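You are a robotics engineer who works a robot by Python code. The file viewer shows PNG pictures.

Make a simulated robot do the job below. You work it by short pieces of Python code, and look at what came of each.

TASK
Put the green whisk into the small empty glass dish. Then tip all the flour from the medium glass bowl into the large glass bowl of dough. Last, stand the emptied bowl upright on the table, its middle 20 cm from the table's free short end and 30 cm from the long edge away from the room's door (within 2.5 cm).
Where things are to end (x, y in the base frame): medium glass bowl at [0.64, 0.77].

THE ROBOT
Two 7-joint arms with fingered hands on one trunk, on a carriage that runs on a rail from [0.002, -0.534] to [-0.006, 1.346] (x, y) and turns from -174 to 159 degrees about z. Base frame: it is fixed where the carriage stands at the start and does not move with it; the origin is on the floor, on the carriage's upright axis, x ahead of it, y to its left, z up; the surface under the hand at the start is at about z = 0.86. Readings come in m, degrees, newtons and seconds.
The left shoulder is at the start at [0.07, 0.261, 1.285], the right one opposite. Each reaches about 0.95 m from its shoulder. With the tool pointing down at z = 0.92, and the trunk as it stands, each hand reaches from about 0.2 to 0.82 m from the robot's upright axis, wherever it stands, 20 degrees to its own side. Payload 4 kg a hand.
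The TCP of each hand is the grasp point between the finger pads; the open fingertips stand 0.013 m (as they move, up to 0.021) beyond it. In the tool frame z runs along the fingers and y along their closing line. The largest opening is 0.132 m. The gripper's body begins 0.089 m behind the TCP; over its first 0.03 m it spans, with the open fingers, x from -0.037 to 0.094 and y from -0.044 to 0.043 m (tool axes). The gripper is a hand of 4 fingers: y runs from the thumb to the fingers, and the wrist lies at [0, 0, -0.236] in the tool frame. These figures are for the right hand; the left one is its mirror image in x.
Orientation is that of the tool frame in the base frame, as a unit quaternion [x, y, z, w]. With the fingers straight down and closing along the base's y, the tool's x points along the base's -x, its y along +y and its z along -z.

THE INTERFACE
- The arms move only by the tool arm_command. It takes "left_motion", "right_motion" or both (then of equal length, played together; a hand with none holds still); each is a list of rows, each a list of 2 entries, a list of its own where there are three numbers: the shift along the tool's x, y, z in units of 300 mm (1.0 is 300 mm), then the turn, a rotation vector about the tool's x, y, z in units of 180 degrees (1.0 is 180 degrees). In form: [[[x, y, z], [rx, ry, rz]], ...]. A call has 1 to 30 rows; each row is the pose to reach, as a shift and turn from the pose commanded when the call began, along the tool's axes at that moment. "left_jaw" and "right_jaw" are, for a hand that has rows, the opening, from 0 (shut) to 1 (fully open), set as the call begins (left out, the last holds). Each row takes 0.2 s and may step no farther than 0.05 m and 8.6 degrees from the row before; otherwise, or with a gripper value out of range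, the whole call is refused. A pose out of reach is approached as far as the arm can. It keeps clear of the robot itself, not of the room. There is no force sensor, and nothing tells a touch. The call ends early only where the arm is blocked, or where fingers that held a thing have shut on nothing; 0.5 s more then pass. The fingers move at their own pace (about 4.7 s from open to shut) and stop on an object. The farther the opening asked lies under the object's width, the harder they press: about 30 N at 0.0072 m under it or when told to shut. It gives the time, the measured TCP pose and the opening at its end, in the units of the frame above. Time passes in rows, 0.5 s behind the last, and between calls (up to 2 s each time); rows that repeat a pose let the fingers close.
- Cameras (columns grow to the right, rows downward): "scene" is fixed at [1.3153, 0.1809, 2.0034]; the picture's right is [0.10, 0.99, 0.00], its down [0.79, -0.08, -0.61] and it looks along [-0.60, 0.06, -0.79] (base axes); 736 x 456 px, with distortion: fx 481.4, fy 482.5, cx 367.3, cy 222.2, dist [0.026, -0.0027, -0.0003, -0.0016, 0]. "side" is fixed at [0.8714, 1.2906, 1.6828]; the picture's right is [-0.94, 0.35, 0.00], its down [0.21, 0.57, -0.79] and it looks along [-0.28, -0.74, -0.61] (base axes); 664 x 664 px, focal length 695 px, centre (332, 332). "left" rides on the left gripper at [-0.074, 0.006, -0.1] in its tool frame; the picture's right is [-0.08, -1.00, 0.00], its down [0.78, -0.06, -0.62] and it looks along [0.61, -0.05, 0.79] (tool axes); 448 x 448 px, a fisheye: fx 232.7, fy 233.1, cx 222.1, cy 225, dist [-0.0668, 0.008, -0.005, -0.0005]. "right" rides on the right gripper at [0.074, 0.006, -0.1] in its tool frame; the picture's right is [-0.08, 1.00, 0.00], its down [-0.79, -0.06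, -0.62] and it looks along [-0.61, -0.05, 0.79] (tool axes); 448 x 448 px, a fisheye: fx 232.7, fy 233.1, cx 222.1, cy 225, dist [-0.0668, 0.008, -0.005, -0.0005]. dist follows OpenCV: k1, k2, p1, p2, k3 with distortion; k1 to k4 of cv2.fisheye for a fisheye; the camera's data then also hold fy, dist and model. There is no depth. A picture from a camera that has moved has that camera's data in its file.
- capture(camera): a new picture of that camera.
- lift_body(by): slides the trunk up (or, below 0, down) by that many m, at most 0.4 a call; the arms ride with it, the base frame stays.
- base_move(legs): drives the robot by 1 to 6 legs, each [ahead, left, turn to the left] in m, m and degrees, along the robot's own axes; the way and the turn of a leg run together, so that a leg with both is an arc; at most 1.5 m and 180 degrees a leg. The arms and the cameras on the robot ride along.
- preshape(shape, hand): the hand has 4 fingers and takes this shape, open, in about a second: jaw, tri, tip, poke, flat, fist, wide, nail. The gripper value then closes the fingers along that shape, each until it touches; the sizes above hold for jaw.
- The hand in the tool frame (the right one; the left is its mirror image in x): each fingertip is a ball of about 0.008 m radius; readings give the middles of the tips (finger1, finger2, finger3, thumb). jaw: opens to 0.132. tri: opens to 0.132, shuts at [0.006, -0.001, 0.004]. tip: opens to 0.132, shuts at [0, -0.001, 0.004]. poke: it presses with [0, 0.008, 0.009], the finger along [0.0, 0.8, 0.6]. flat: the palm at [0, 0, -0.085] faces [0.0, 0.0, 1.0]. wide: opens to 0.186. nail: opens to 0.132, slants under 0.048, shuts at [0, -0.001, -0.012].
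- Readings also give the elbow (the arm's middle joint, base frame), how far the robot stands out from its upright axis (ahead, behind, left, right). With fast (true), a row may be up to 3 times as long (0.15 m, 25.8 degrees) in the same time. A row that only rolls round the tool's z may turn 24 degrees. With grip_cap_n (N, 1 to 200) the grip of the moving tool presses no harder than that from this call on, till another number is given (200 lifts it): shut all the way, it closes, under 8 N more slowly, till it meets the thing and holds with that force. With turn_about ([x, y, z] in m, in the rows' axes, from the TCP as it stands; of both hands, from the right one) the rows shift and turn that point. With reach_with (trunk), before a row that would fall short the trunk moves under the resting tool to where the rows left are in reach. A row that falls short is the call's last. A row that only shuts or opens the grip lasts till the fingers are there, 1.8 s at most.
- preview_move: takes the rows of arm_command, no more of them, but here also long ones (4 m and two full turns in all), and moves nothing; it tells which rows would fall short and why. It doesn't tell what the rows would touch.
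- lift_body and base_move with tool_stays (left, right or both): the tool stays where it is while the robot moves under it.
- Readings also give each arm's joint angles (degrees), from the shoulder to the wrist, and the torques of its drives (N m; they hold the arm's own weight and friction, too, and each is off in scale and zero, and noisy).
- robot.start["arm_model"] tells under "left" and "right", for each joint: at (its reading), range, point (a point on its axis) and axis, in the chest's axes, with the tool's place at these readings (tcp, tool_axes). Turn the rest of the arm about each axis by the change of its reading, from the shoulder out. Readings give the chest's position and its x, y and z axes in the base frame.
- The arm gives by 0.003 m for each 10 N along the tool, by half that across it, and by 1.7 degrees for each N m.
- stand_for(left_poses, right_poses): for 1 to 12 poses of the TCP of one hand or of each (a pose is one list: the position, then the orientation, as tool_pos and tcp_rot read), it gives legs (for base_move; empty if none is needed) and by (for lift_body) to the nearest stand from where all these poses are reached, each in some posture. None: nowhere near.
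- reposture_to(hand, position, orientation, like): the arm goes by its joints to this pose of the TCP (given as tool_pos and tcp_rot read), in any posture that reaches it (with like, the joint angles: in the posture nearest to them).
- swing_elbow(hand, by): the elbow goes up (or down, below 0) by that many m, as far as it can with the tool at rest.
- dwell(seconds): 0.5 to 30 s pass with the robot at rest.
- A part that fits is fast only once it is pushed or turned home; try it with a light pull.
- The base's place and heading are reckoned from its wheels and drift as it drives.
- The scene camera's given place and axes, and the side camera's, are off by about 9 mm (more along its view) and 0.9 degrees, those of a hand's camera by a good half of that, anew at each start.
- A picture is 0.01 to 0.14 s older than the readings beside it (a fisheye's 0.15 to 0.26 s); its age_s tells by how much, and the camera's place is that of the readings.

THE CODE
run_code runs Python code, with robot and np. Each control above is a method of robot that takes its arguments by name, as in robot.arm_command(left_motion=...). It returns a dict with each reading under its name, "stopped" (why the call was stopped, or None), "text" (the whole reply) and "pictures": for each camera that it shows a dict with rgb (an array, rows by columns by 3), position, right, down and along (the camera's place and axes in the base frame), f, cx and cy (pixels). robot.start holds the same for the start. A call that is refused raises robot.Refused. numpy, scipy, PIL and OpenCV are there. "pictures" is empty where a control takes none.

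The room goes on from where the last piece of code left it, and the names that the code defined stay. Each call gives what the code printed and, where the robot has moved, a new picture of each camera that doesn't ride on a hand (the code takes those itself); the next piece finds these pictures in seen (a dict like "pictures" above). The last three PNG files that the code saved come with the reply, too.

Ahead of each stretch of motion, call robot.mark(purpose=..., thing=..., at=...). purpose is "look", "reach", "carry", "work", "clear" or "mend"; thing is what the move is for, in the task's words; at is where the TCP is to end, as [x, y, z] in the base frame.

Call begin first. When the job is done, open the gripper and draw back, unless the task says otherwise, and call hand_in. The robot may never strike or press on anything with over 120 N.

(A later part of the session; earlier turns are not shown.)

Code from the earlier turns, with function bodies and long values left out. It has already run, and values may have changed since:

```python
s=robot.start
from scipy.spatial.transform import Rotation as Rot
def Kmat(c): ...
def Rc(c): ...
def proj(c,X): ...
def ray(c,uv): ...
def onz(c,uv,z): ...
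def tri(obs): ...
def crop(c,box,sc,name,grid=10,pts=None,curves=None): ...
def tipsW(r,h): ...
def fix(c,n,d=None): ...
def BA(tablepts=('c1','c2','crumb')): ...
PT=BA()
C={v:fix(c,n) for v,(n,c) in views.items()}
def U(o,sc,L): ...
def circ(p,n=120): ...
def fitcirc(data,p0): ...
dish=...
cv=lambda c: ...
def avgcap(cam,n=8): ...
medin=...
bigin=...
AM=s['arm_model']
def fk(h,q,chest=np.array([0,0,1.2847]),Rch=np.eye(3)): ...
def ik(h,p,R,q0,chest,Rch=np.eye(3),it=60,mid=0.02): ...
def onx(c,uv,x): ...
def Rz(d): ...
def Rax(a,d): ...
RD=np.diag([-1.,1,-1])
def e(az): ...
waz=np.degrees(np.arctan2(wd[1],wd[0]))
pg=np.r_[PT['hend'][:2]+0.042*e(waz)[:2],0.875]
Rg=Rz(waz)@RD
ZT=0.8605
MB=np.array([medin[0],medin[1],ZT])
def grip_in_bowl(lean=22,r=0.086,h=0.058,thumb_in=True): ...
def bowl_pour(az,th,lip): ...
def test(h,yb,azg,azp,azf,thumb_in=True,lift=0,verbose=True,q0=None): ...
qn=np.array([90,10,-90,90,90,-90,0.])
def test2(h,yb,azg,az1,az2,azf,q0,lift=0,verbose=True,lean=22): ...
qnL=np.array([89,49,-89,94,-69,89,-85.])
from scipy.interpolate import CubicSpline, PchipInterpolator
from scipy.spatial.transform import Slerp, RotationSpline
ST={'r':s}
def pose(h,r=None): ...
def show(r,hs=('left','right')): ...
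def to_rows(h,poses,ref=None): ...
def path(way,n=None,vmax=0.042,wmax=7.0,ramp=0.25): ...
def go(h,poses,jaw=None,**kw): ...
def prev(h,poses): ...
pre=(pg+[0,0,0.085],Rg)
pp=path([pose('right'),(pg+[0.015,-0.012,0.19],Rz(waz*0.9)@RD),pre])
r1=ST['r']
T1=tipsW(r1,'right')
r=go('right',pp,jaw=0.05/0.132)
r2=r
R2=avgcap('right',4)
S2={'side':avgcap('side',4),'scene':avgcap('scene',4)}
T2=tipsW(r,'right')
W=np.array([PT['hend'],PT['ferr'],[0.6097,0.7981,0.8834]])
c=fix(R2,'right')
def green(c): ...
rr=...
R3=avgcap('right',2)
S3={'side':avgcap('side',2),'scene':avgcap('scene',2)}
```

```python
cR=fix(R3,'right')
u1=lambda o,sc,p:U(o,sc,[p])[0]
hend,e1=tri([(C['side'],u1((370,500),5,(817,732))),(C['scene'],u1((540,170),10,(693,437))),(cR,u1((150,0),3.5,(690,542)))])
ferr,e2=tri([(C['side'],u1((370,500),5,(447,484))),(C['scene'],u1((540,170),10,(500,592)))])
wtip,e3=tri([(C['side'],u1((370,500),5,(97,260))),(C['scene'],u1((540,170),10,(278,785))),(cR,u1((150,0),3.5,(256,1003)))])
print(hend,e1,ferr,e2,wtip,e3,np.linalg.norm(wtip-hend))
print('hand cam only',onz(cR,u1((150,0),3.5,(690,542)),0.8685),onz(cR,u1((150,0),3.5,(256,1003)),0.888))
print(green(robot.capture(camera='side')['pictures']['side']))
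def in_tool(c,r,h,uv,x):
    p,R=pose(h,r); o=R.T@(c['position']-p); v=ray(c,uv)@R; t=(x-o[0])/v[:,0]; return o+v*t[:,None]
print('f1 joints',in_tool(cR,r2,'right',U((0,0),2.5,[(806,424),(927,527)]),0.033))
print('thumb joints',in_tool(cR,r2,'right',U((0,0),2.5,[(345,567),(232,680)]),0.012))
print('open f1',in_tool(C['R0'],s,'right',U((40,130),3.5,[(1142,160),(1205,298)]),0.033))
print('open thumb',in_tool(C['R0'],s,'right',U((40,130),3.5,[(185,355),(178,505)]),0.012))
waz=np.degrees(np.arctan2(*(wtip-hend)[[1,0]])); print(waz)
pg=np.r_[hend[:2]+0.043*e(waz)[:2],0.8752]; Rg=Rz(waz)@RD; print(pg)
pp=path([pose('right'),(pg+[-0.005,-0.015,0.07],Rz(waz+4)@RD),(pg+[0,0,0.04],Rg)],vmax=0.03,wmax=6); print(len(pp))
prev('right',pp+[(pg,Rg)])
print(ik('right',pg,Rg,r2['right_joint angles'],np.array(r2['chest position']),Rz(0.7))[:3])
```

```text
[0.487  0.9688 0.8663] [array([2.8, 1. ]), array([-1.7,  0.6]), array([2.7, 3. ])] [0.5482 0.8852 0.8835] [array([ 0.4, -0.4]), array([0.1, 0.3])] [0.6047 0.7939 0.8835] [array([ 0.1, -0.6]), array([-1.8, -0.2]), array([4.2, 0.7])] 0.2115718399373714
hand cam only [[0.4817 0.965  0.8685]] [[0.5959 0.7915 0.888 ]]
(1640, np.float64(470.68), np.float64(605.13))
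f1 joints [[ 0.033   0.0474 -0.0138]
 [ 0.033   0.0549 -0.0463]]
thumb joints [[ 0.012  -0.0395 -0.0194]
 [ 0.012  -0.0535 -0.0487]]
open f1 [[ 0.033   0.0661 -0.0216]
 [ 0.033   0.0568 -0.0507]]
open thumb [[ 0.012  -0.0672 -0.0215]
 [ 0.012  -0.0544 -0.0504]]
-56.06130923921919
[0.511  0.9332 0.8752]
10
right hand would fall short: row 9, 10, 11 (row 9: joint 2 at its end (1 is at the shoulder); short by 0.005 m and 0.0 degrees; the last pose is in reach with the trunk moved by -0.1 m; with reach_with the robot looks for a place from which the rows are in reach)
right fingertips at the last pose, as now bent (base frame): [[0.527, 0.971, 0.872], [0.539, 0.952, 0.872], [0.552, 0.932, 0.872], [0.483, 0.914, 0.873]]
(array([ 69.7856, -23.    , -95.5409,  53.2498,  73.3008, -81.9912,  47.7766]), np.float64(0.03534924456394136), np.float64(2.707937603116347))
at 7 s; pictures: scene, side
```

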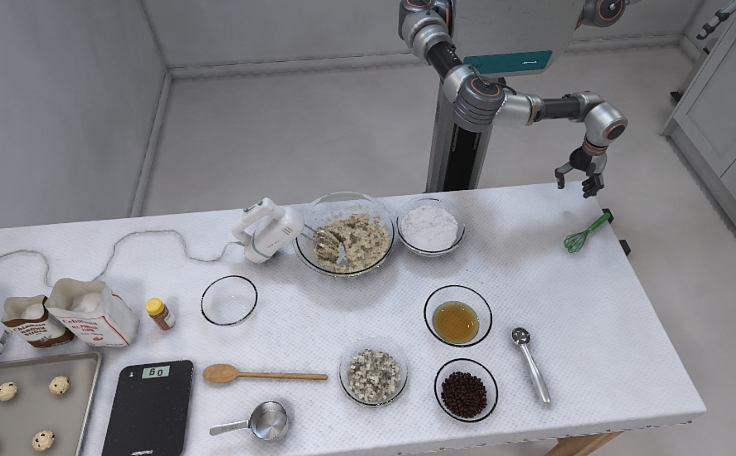

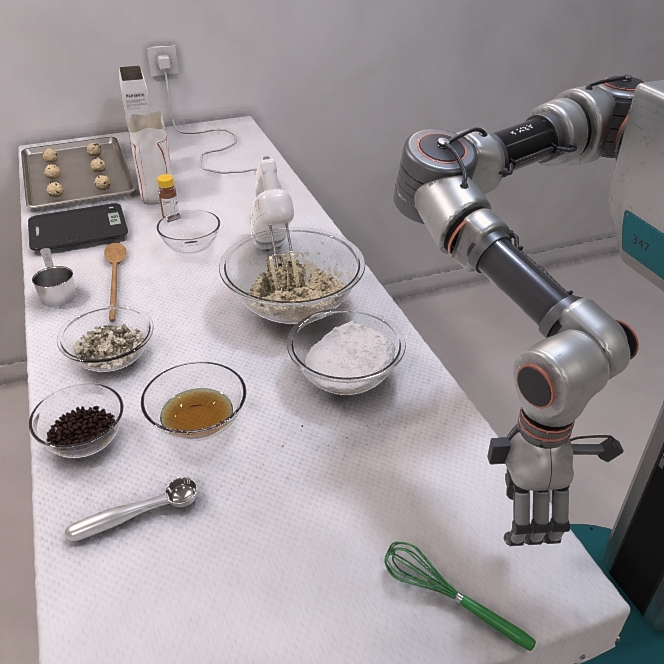

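```python
robot.mark(purpose='reach',thing='green whisk',at=[float(x) for x in pg])
r=robot.base_move(legs=[[0,0.09,0]]); ST['r']=r; show(r,('right',)); r4=r
for i in range(3): print(green(robot.capture(camera='side')['pictures']['side']))
R4=avgcap('right',2); S4={'side':avgcap('side',2),'scene':avgcap('scene',2)}
cR=fix(R4,'right'); W=np.array([hend,ferr,wtip,PT['c1']]); T4=tipsW(r,'right')
crop(R4,(100,0,398,330),3.5,'a.png',pts=proj(cR,W))
crop(S4['side'],(370,500,640,664),5,'b.png',pts=proj(C['side'],np.vstack([W,T4])))
crop(S4['scene'],(540,170,640,260),10,'c.png',grid=5,pts=proj(C['scene'],np.vstack([W,T4])))
```

```text
t 9.1 stopped None base [-0.0026, 0.7825, 0.7] chest [-0.0045, 0.7837, 1.2803]
right [0.4482, 0.9405, 0.9599] [0.142, 0.99, -0.002, 0.0] w 0.0506 
  q [89.9, -7.4, -103.3, 95.9, 88.7, -77.0, 30.4] tau [20.09, 2.69, 10.54, -2.46, -0.49, -0.11, -0.26] elb [0.435, 0.6052, 1.2708] 
  tips [[0.0223, 0.0329, 0.0058], [-0.0001, 0.0334, 0.0053], [-0.0227, 0.0333, 0.0049], [-0.0007, -0.0347, 0.0032]]
(1435, np.float64(476.35), np.float64(609.43))
(1434, np.float64(476.32), np.float64(609.36))
(1435, np.float64(476.09), np.float64(609.28))
at 9 s; pictures: scene, side, a.png, b.png, c.png
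```

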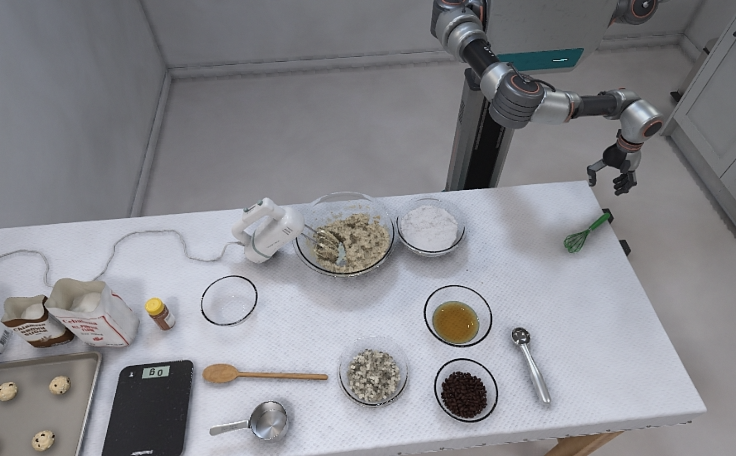

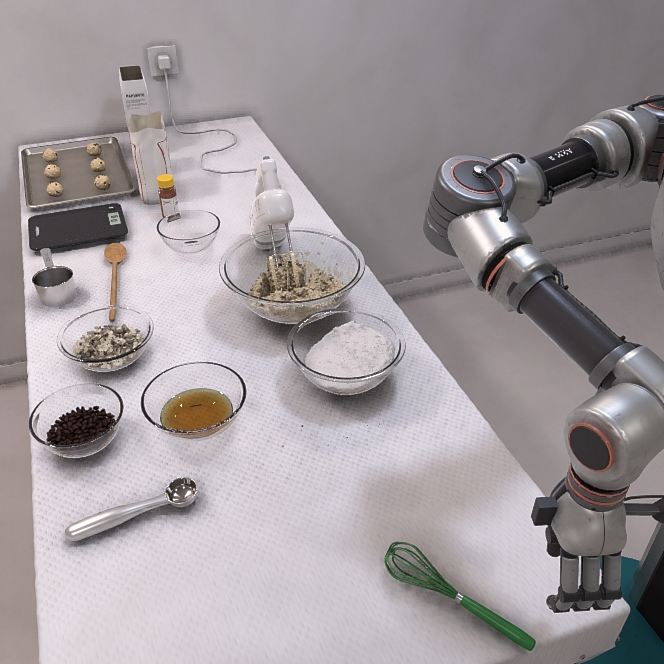

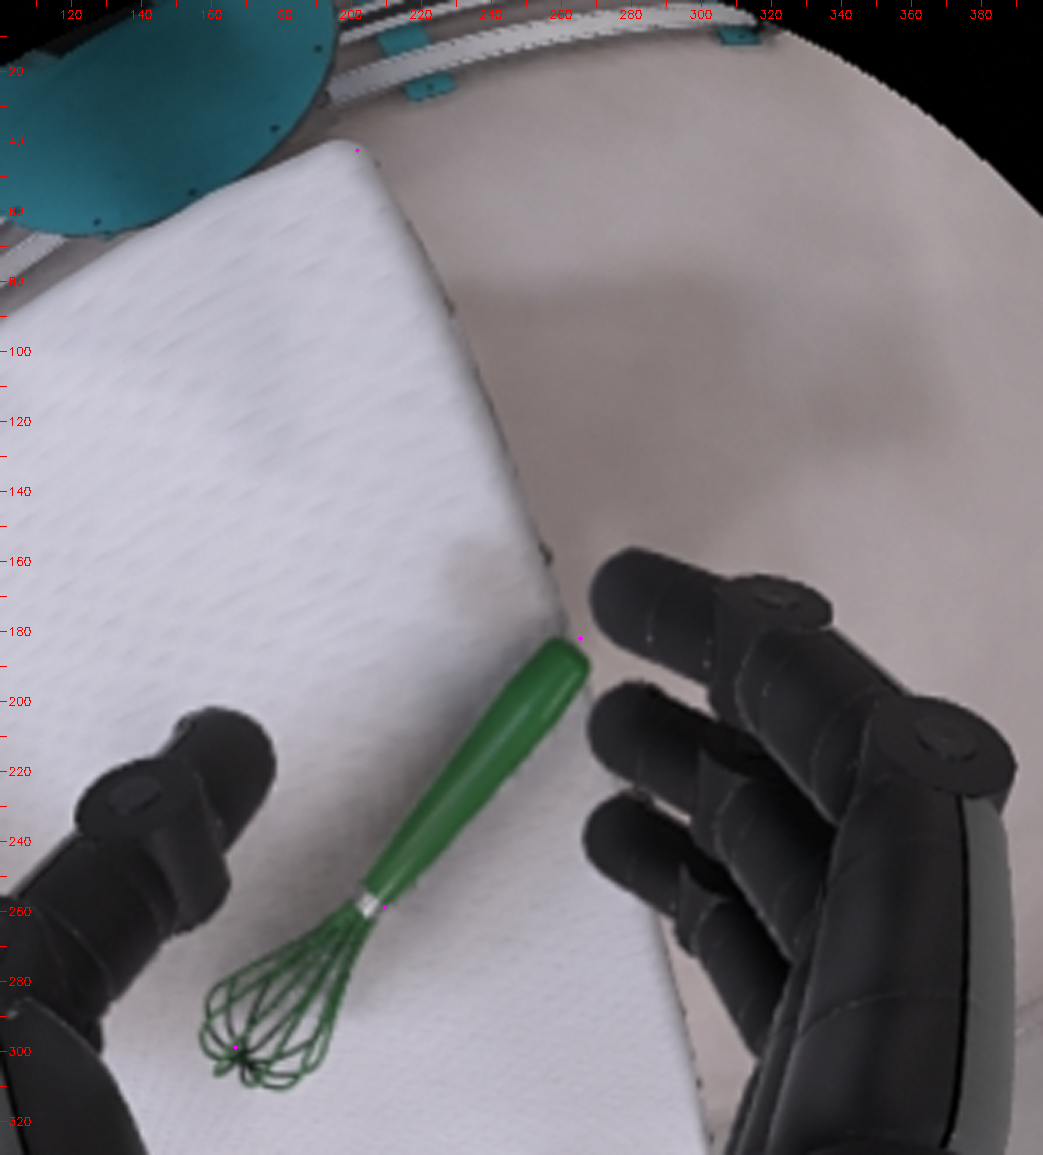

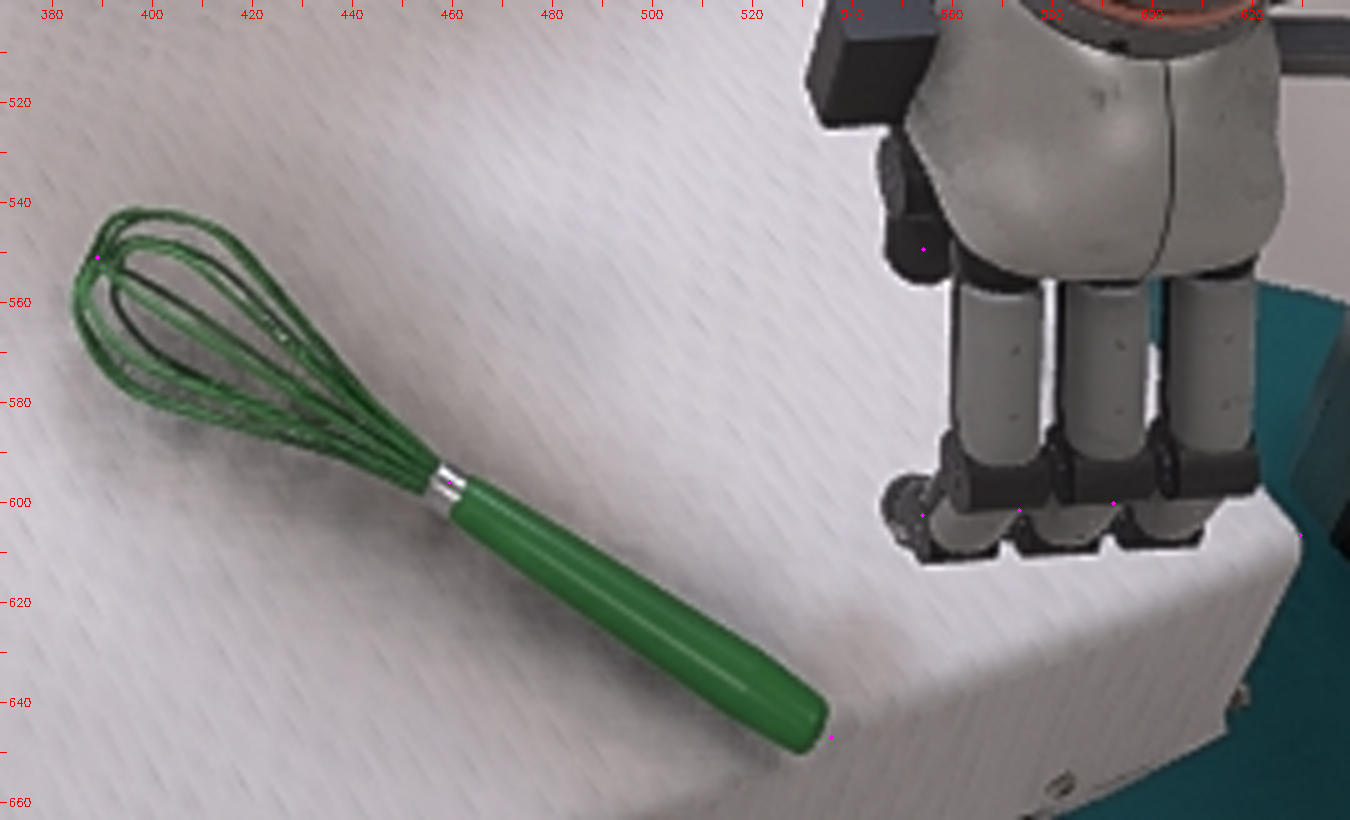

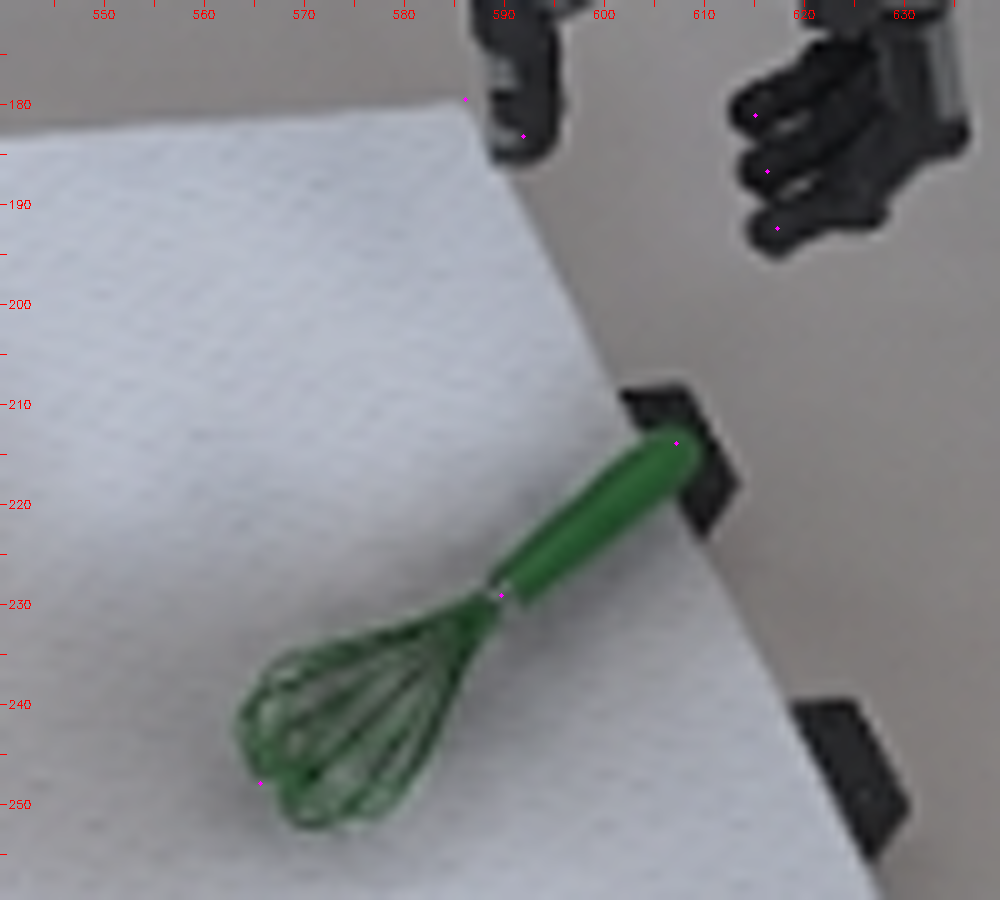

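```python
hend=onz(cR,u1((100,0),3.5,(577,648)),0.869)[0]; ferr=onz(cR,u1((100,0),3.5,(369,904)),0.878)[0]; wtip=onz(cR,u1((100,0),3.5,(241,1058)),0.888)[0]
print(hend,ferr,wtip)
print('side',onz(C['side'],u1((370,500),5,(817,732)),.869),onz(C['side'],u1((370,500),5,(447,484)),.878),onz(C['side'],u1((370,500),5,(97,260)),.888))
waz=np.degrees(np.arctan2(*(wtip-hend)[[1,0]])); print(waz)
pg=np.r_[hend[:2]+0.043*e(waz)[:2],0.8752]; Rg=Rz(waz)@RD; print(pg)
pp=path([pose('right'),(pg+[-0.008,0,0.062],Rz(waz+5)@RD),(pg+[0,0,0.035],Rg)],vmax=0.03,wmax=6.5); print(len(pp))
t=prev('right',pp+[(pg,Rg)])
if 'every row' in t['text']:
    robot.mark(purpose='reach',thing='green whisk',at=[float(x) for x in pg])
    r5=go('right',pp)
    R5=avgcap('right',2); cR=fix(R5,'right')
    crop(R5,(70,40,378,360),3.5,'a.png',pts=proj(cR,[hend,ferr,wtip,pg-[0,0,.004]]))
```

```text
[0.488  0.9671 0.869 ] [0.5502 0.8786 0.878 ] [0.607 0.796 0.888]
side [[0.4908 0.9677 0.869 ]] [[0.5468 0.8827 0.878 ]] [[0.6067 0.7975 0.888 ]]
-55.194851108326475
[0.5126 0.9318 0.8752]
9
every row is in reach
right fingertips at the last pose, as now bent (base frame): [[0.526, 0.97, 0.87], [0.54, 0.951, 0.87], [0.553, 0.932, 0.87], [0.484, 0.912, 0.872]]
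t 11.2 stopped None base [-0.0026, 0.7826, 0.7] chest [-0.0028, 0.7843, 1.2793]
right [0.5126, 0.9326, 0.9085] [0.464, 0.886, -0.001, -0.002] w 0.0506 
  q [84.6, -8.3, -105.9, 82.3, 86.8, -74.3, 57.5] tau [22.12, 0.44, 9.76, -2.01, -0.48, -0.18, -0.3] elb [0.4288, 0.6135, 1.2374] 
  tips [[0.0223, 0.0329, 0.0058], [-0.0001, 0.0334, 0.0053], [-0.0227, 0.0333, 0.0049], [-0.0007, -0.0347, 0.0032]]
at 11 s; pictures: scene, side, a.png
```

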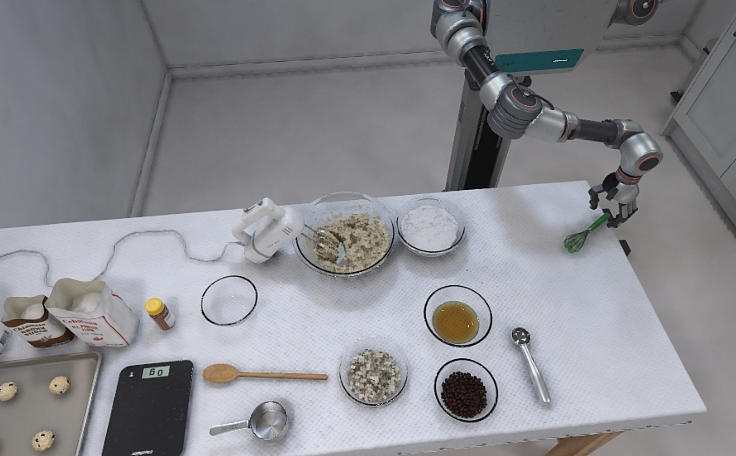

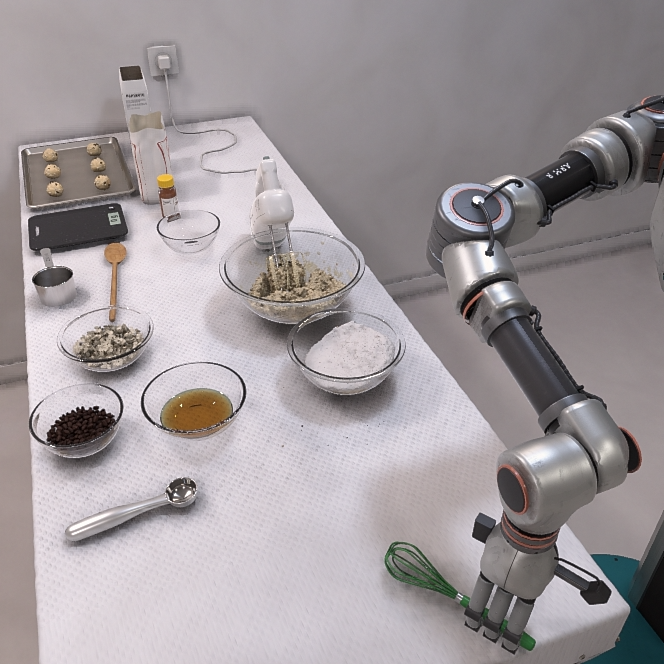

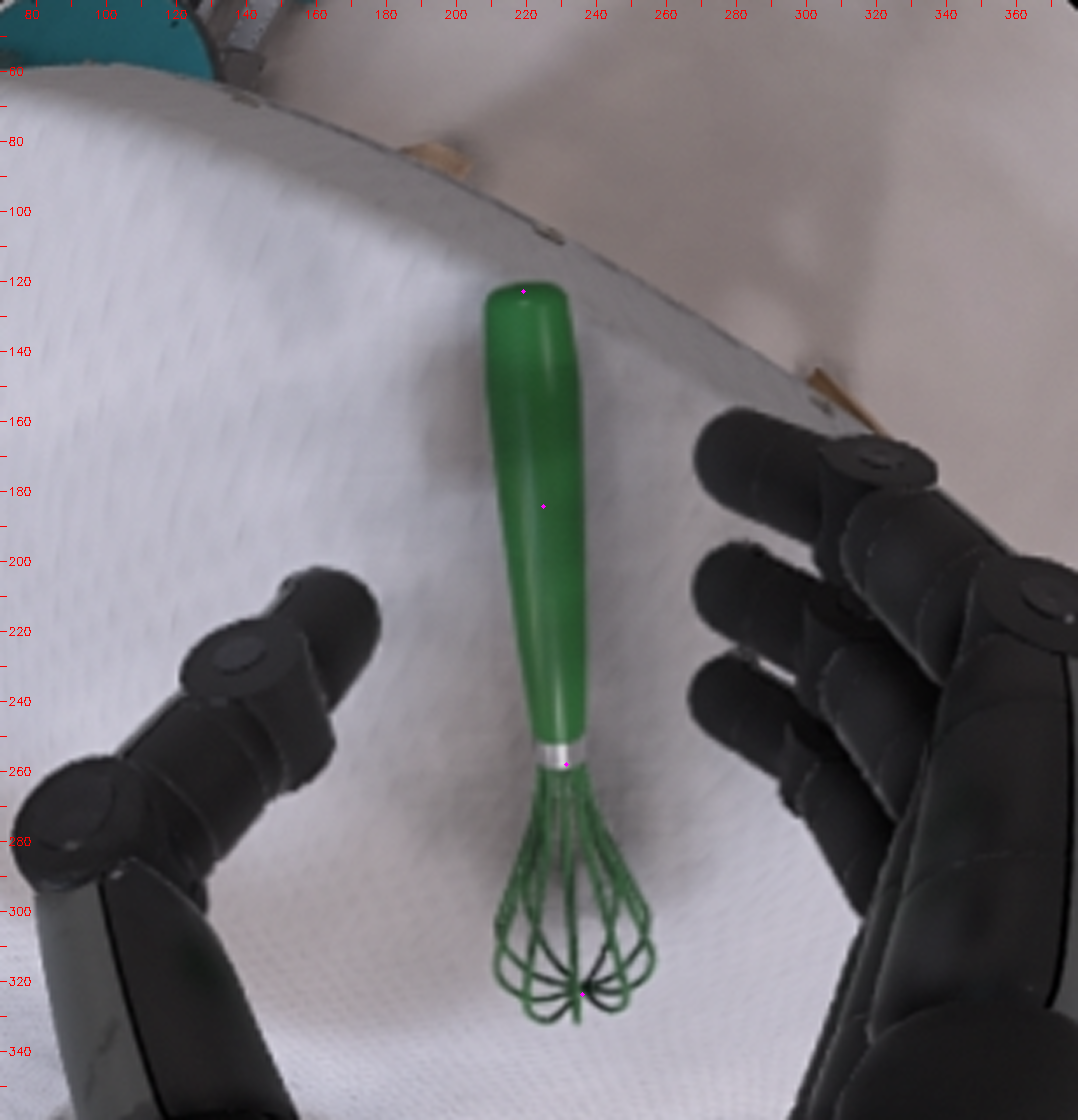

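```python
pg[2]=0.8745
r=go('right',path([pose('right'),(pg,Rg)],n=4),jaw=0.036/0.132)
r=robot.arm_command(right_motion=[[[0,0,0],[0,0,0]]],right_jaw=0.0,grip_cap_n=20); ST['r']=r; show(r,('right',)); r6=r
R6=avgcap('right',2); cR=fix(R6,'right')
crop(R6,(70,60,400,390),3.3,'a.png',pts=proj(cR,tipsW(r,'right')))
crop(avgcap('side',2),(370,480,640,664),5,'b.png')
crop(avgcap('scene',2),(540,150,660,260),9,'c.png')
```

```text
t 12.5 stopped None base [-0.0026, 0.7826, 0.7] chest [-0.0029, 0.7842, 1.2793]
right [0.5131, 0.9308, 0.8756] [0.464, 0.886, -0.001, 0.0] w 0.0358 
  q [81.3, -8.9, -107.9, 79.8, 84.3, -72.3, 56.7] tau [21.02, 0.78, 9.01, -1.87, -0.55, -0.13, -0.27] elb [0.4258, 0.6135, 1.2159] 
  tips [[0.0241, 0.0255, 0.005], [-0.0002, 0.0261, 0.0055], [-0.0231, 0.0254, 0.0052], [-0.0001, -0.0264, 0.0031]]
t 14.5 stopped None base [-0.0026, 0.7826, 0.7] chest [-0.0028, 0.7843, 1.2792]
right [0.513, 0.9309, 0.8754] [0.464, 0.886, 0.0, -0.001] w 0.0124 
  q [81.3, -8.9, -107.9, 79.8, 84.3, -72.3, 56.7] tau [21.16, 0.5, 9.76, -2.32, -0.46, -0.2, -0.31] elb [0.4258, 0.6135, 1.2159] 
  tips [[0.023, 0.0142, 0.0051], [-0.0004, 0.0134, 0.0047], [-0.0237, 0.0111, 0.0055], [0.0004, -0.017, 0.0033]]
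at 15 s; pictures: scene, side, a.png, b.png, c.png
```

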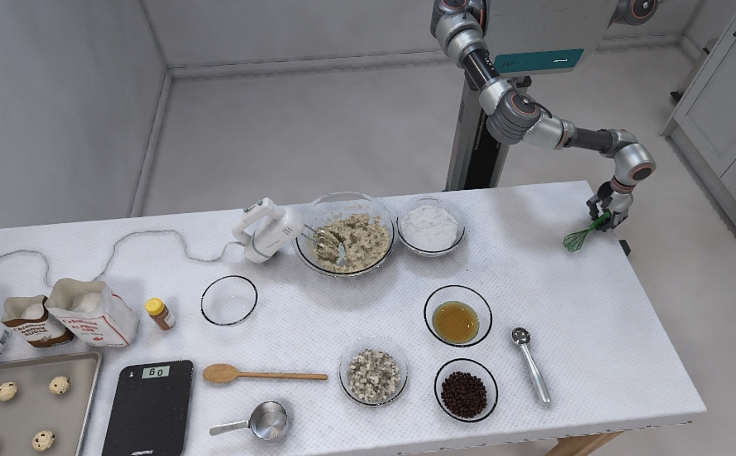

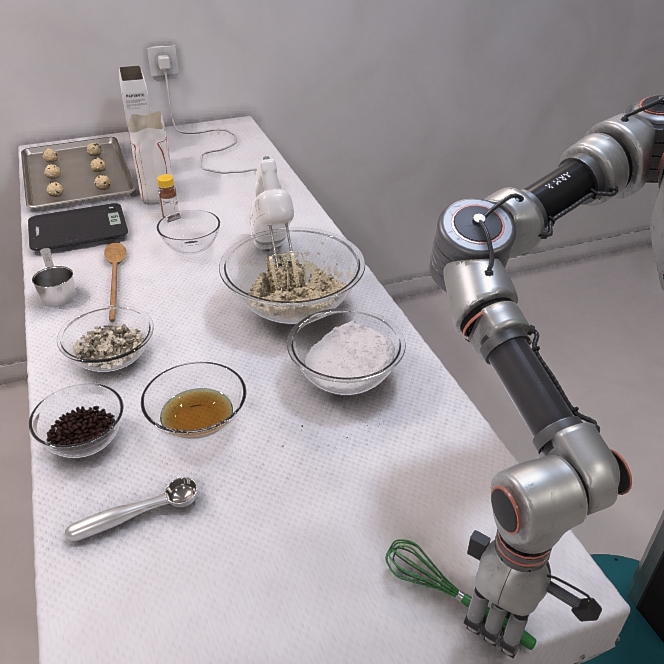

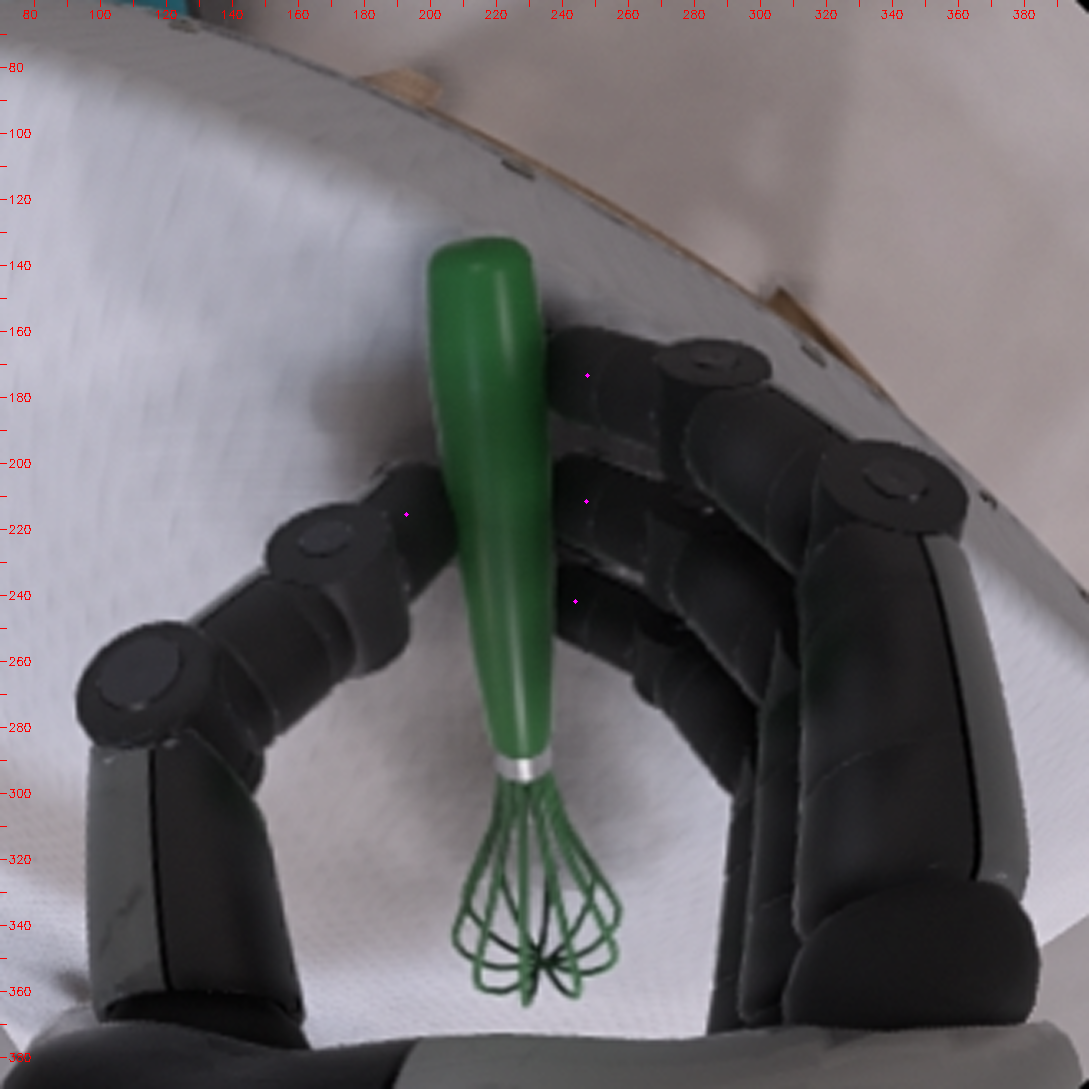

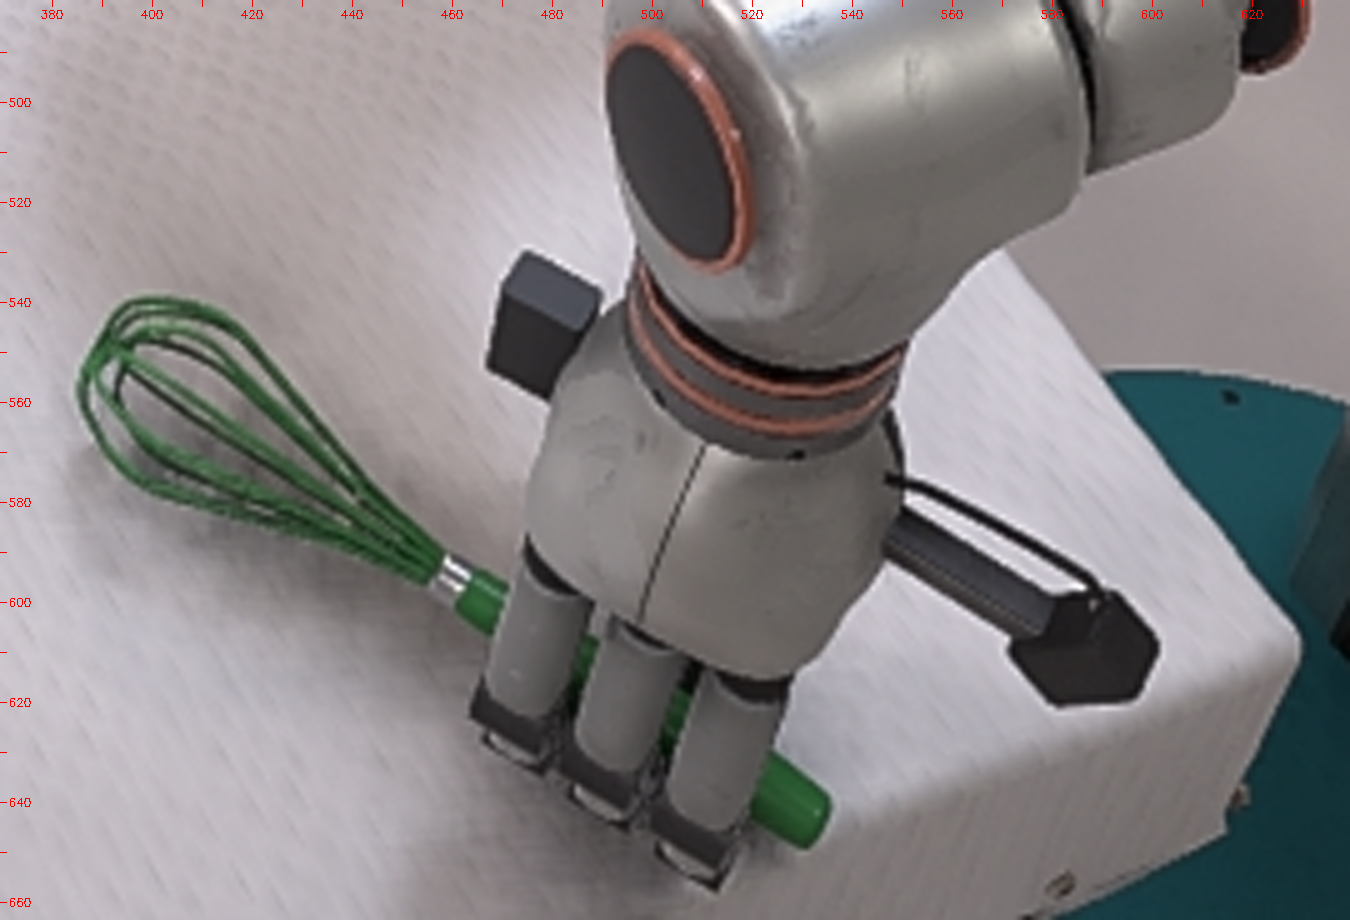

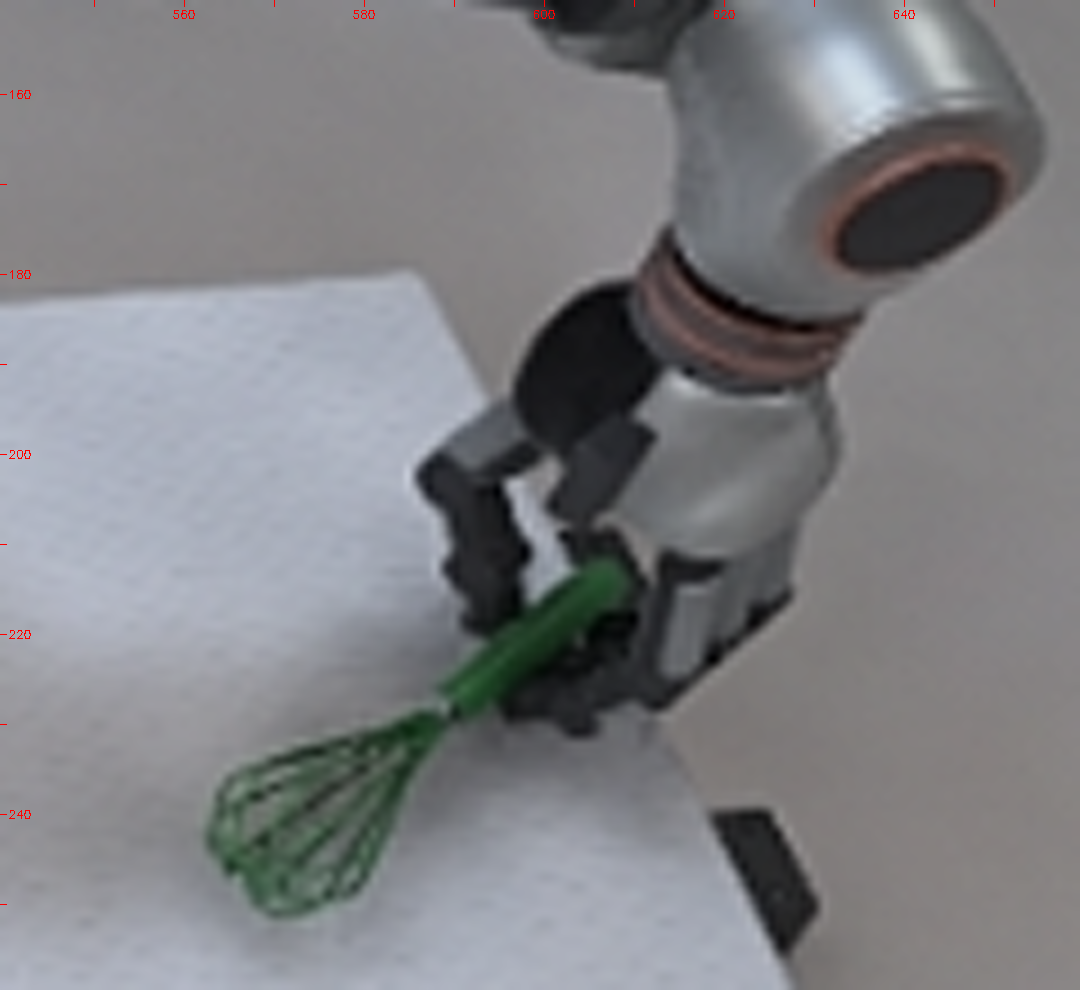

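```python
print('f1 joints',in_tool(cR,r6,'right',U((70,60),3.3,[(712,360),(895,480)]),0.033))
print('thumb joints',in_tool(cR,r6,'right',U((70,60),3.3,[(324,538),(138,675)]),0.012))
WAZ=42
pplace=np.r_[dish[:2]-0.108*e(WAZ)[:2],0.95]
robot.mark(purpose='carry',thing='green whisk',at=[float(x) for x in pplace])
p0,R0=pose('right')
pp=path([(p0,R0),(p0+[0,-0.004,0.05],R0),(np.array([0.54,0.82,1.10]),Rz(-15)@RD),(np.array([0.60,0.58,1.20]),Rz(WAZ-8)@RD)],vmax=0.038,wmax=7); print(len(pp))
t=prev('right',pp)
if 'every row' in t['text']:
    r7=go('right',pp)
    R7=avgcap('right',3); cR=fix(R7,'right'); S7={'side':avgcap('side',2),'scene':avgcap('scene',2)}
    crop(R7,(0,0,448,448),2.5,'a.png',curves=[proj(cR,circ(p)) for p in (medin,bigin)])
```

```text
f1 joints [[ 0.033   0.0293 -0.0126]
 [ 0.033   0.0427 -0.0417]]
thumb joints [[ 0.012  -0.0249 -0.0174]
 [ 0.012  -0.0456 -0.0433]]
20
every row is in reach
right fingertips at the last pose, as now bent (base frame): [[0.573, 0.579, 1.196], [0.592, 0.592, 1.196], [0.612, 0.603, 1.196], [0.608, 0.568, 1.198]]
t 19.0 stopped None base [-0.0026, 0.7826, 0.7] chest [-0.0035, 0.7845, 1.2794]
right [0.6001, 0.5798, 1.202] [-0.293, 0.956, -0.004, 0.002] w 0.0119 
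  q [104.2, 36.9, -84.2, 99.7, 103.5, -102.2, -58.7] tau [22.14, 0.91, 10.79, -3.8, -0.37, -0.3, -0.3] elb [0.3749, 0.3299, 1.3595] 
  tips [[0.023, 0.0142, 0.0051], [-0.0004, 0.0134, 0.0047], [-0.0237, 0.0111, 0.0055], [0.0004, -0.017, 0.0033]]
at 19 s; pictures: scene, side, a.png
```

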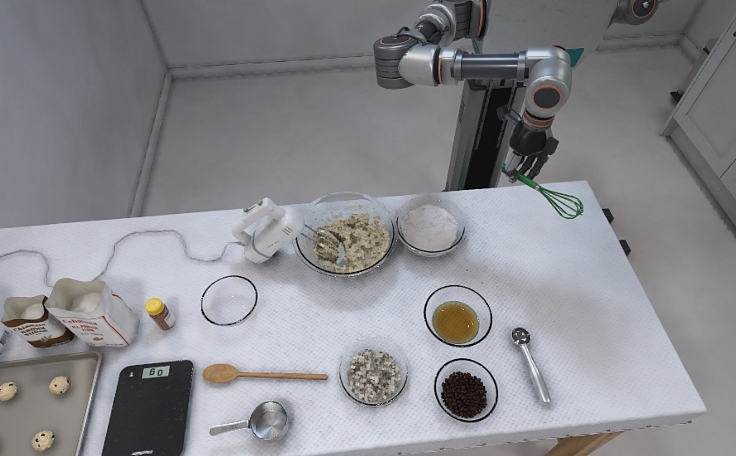

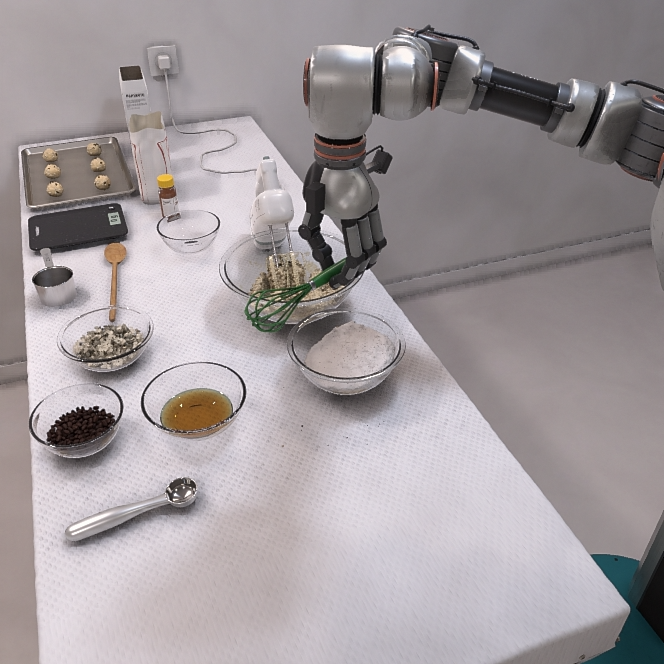

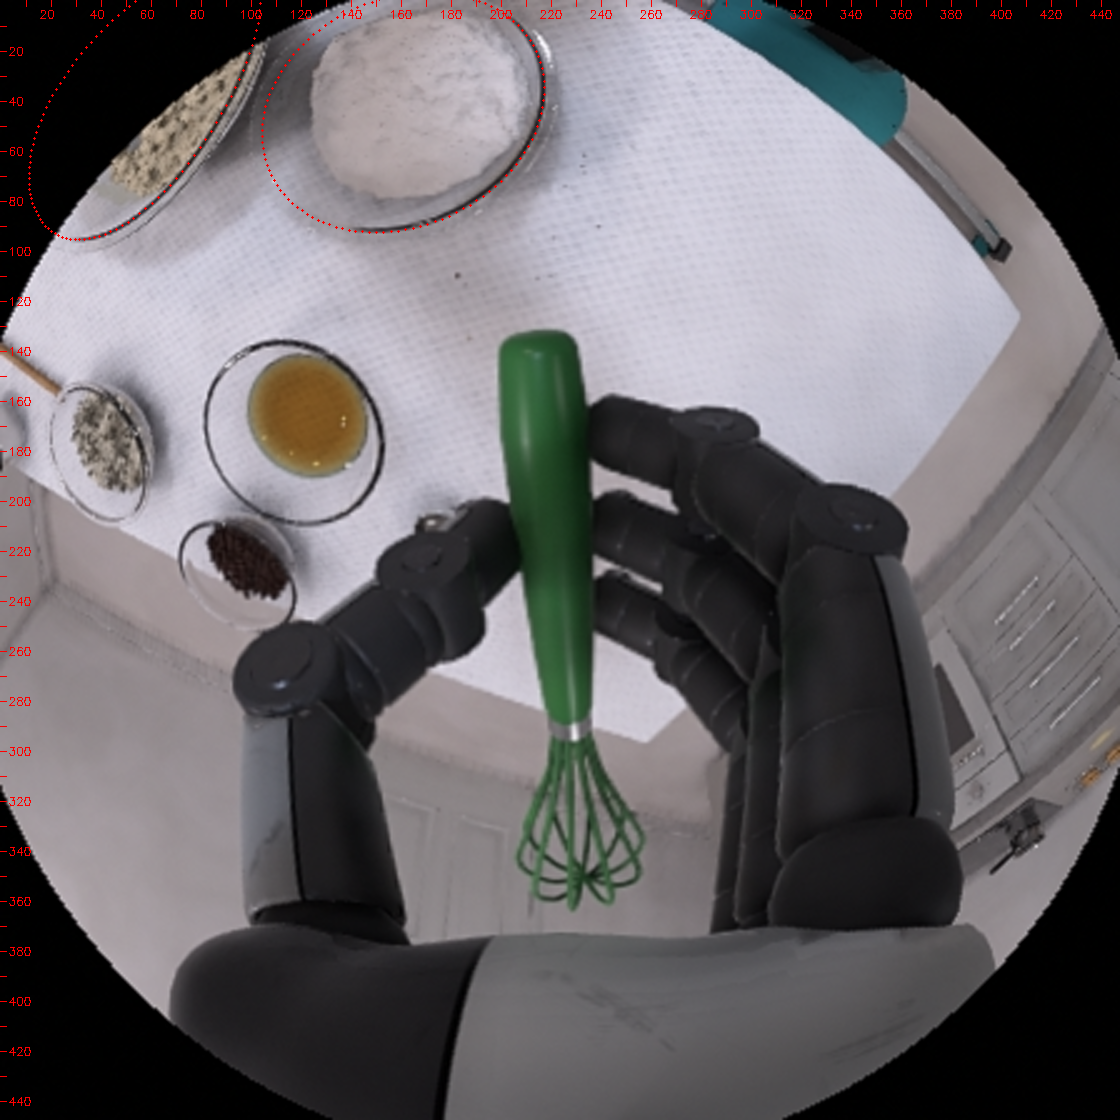

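```python
def pour_seq(azg,azp0,azp1,beta,azf,thmax=130,tgt=(0.543,0.2)):
    seq=[]
    def add(n,p,R,lean):
        gp,gR=grip_in_bowl(lean,r=0.087,h=0.052); seq.append((n,p+R@gp,R@gR))
    add('pre',MB+[0,0,.10]+0.03*e(azg),Rz(azg),40); add('grip',MB,Rz(azg),40); add('lift',MB+[0,.03,.13],Rz(azg),40)
    k0=len(seq)
    for th,d,z,f in [(10,.09,1.055,None),(20,.075,1.035,0),(35,.06,1.015,.3),(50,.055,1.0,.6),(70,.05,.99,.9),(85,.05,.985,1),(100,.05,.985,1),(115,.05,.99,1),(130,.05,1.0,1)]:
        if th>thmax: break
        azp=((azg-beta)+azp0)/2 if f is None else azp0+(azp1-azp0)*f
        lip=np.r_[np.array(tgt)+d*e(azp)[:2],z]; p,R=bowl_pour(azp,th,lip)
        add(f'p{th}',p,R@Rz(beta),np.interp(th,[60,130],[40,12]))
    seq+=seq[-2:k0:-2]
    a0=azp0+beta
    for f in (0,.33,.66,1): add('c',np.array([.56+.08*f,.42+.35*f,ZT+.13]),Rz(a0+(azf-a0)*f),40)
    add('set',np.array([.64,.77,ZT]),Rz(azf),40)
    return seq
def track(h,seq,yb,q0,lift=0,verbose=False,hd=0):
    q=q0; worst=0; rg=np.array(AM[h]['range']); mm=1e9; ch=np.array([0,yb,1.28+lift]); trav=0
    for i,(n,p,R) in enumerate(seq):
        qo=q
        q,ep,er,pts=ik(h,p,R,q,ch,Rz(hd),it=50 if i==0 else 20,mid=0.05); worst=max(worst,ep+er/300); m=np.minimum(q-rg[:,0],rg[:,1]-q).min(); mm=min(mm,m)
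        if i: trav=max(trav,np.abs(q-qo).max())
        if verbose: print(n,q.round(0),round(ep,4),round(er,1),'elb',pts[3].round(2),'wr',pts[5].round(2))
        elif worst>0.02: return ('x',n)
    return round(float(worst),3),round(float(mm)),round(float(trav))
import time; t0=time.time()
for h,ybs,q0,azf in (('left',(0.0,0.1,0.2),qnL,165),('right',(0.5,0.6,0.7),qn,200)):
    for yb in ybs:
        for (azg,a0,a1,b) in ((70,55,30,0),(70,55,10,0),(90,70,50,30),(90,70,30,30),(110,80,65,60),(110,70,40,60),(130,80,70,90),(100,50,10,60),(80,40,-10,30)):
            print(h,yb,(azg,a0,a1,b),track(h,pour_seq(azg,a0,a1,b,azf),yb,q0))
print(time.time()-t0)
```

```text
left 0.0 (70, 55, 30, 0) ('x', 'p130')
left 0.0 (70, 55, 10, 0) ('x', 'p115')
left 0.0 (90, 70, 50, 30) ('x', 'p130')
left 0.0 (90, 70, 30, 30) ('x', 'p115')
left 0.0 (110, 80, 65, 60) ('x', 'p115')
left 0.0 (110, 70, 40, 60) ('x', 'p100')
left 0.0 (130, 80, 70, 90) ('x', 'p70')
left 0.0 (100, 50, 10, 60) ('x', 'p100')
left 0.0 (80, 40, -10, 30) ('x', 'p115')
left 0.1 (70, 55, 30, 0) ('x', 'p130')
left 0.1 (70, 55, 10, 0) ('x', 'p130')
left 0.1 (90, 70, 50, 30) ('x', 'p115')
left 0.1 (90, 70, 30, 30) ('x', 'p130')
left 0.1 (110, 80, 65, 60) ('x', 'p115')
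left 0.1 (110, 70, 40, 60) ('x', 'p115')
left 0.1 (130, 80, 70, 90) ('x', 'p100')
left 0.1 (100, 50, 10, 60) ('x', 'p100')
left 0.1 (80, 40, -10, 30) ('x', 'p115')
left 0.2 (70, 55, 30, 0) ('x', 'p115')
left 0.2 (70, 55, 10, 0) ('x', 'p130')
left 0.2 (90, 70, 50, 30) ('x', 'p115')
left 0.2 (90, 70, 30, 30) ('x', 'p115')
left 0.2 (110, 80, 65, 60) ('x', 'p115')
left 0.2 (110, 70, 40, 60) ('x', 'p115')
left 0.2 (130, 80, 70, 90) ('x', 'p100')
left 0.2 (100, 50, 10, 60) ('x', 'p100')
left 0.2 (80, 40, -10, 30) ('x', 'p100')
right 0.5 (70, 55, 30, 0) ('x', 'c')
right 0.5 (70, 55, 10, 0) ('x', 'c')
right 0.5 (90, 70, 50, 30) (0.0, 2, 95)
right 0.5 (90, 70, 30, 30) (0.0, 3, 92)
right 0.5 (110, 80, 65, 60) ('x', 'p70')
right 0.5 (110, 70, 40, 60) (0.0, 2, 75)
right 0.5 (130, 80, 70, 90) ('x', 'p20')
right 0.5 (100, 50, 10, 60) ('x', 'p50')
right 0.5 (80, 40, -10, 30) ('x', 'p50')
right 0.6 (70, 55, 30, 0) ('x', 'p115')
right 0.6 (70, 55, 10, 0) (0.0, 1, 116)
right 0.6 (90, 70, 50, 30) ('x', 'p100')
right 0.6 (90, 70, 30, 30) (0.0, 6, 117)
right 0.6 (110, 80, 65, 60) ('x', 'p35')
right 0.6 (110, 70, 40, 60) (0.0, 2, 88)
right 0.6 (130, 80, 70, 90) ('x', 'p20')
right 0.6 (100, 50, 10, 60) (0.0, 9, 54)
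right 0.6 (80, 40, -10, 30) (0.0, 6, 62)
right 0.7 (70, 55, 30, 0) (0.0, 3, 63)
right 0.7 (70, 55, 10, 0) ('x', 'p115')
right 0.7 (90, 70, 50, 30) (0.0, 3, 67)
right 0.7 (90, 70, 30, 30) ('x', 'p115')
right 0.7 (110, 80, 65, 60) ('x', 'p20')
right 0.7 (110, 70, 40, 60) (0.0, 5, 92)
right 0.7 (130, 80, 70, 90) ('x', 'p20')
right 0.7 (100, 50, 10, 60) (0.0, 13, 62)
right 0.7 (80, 40, -10, 30) (0.0, 9, 68)
4.289590835571289
at 19 s; pictures: none, as the robot has not moved
```

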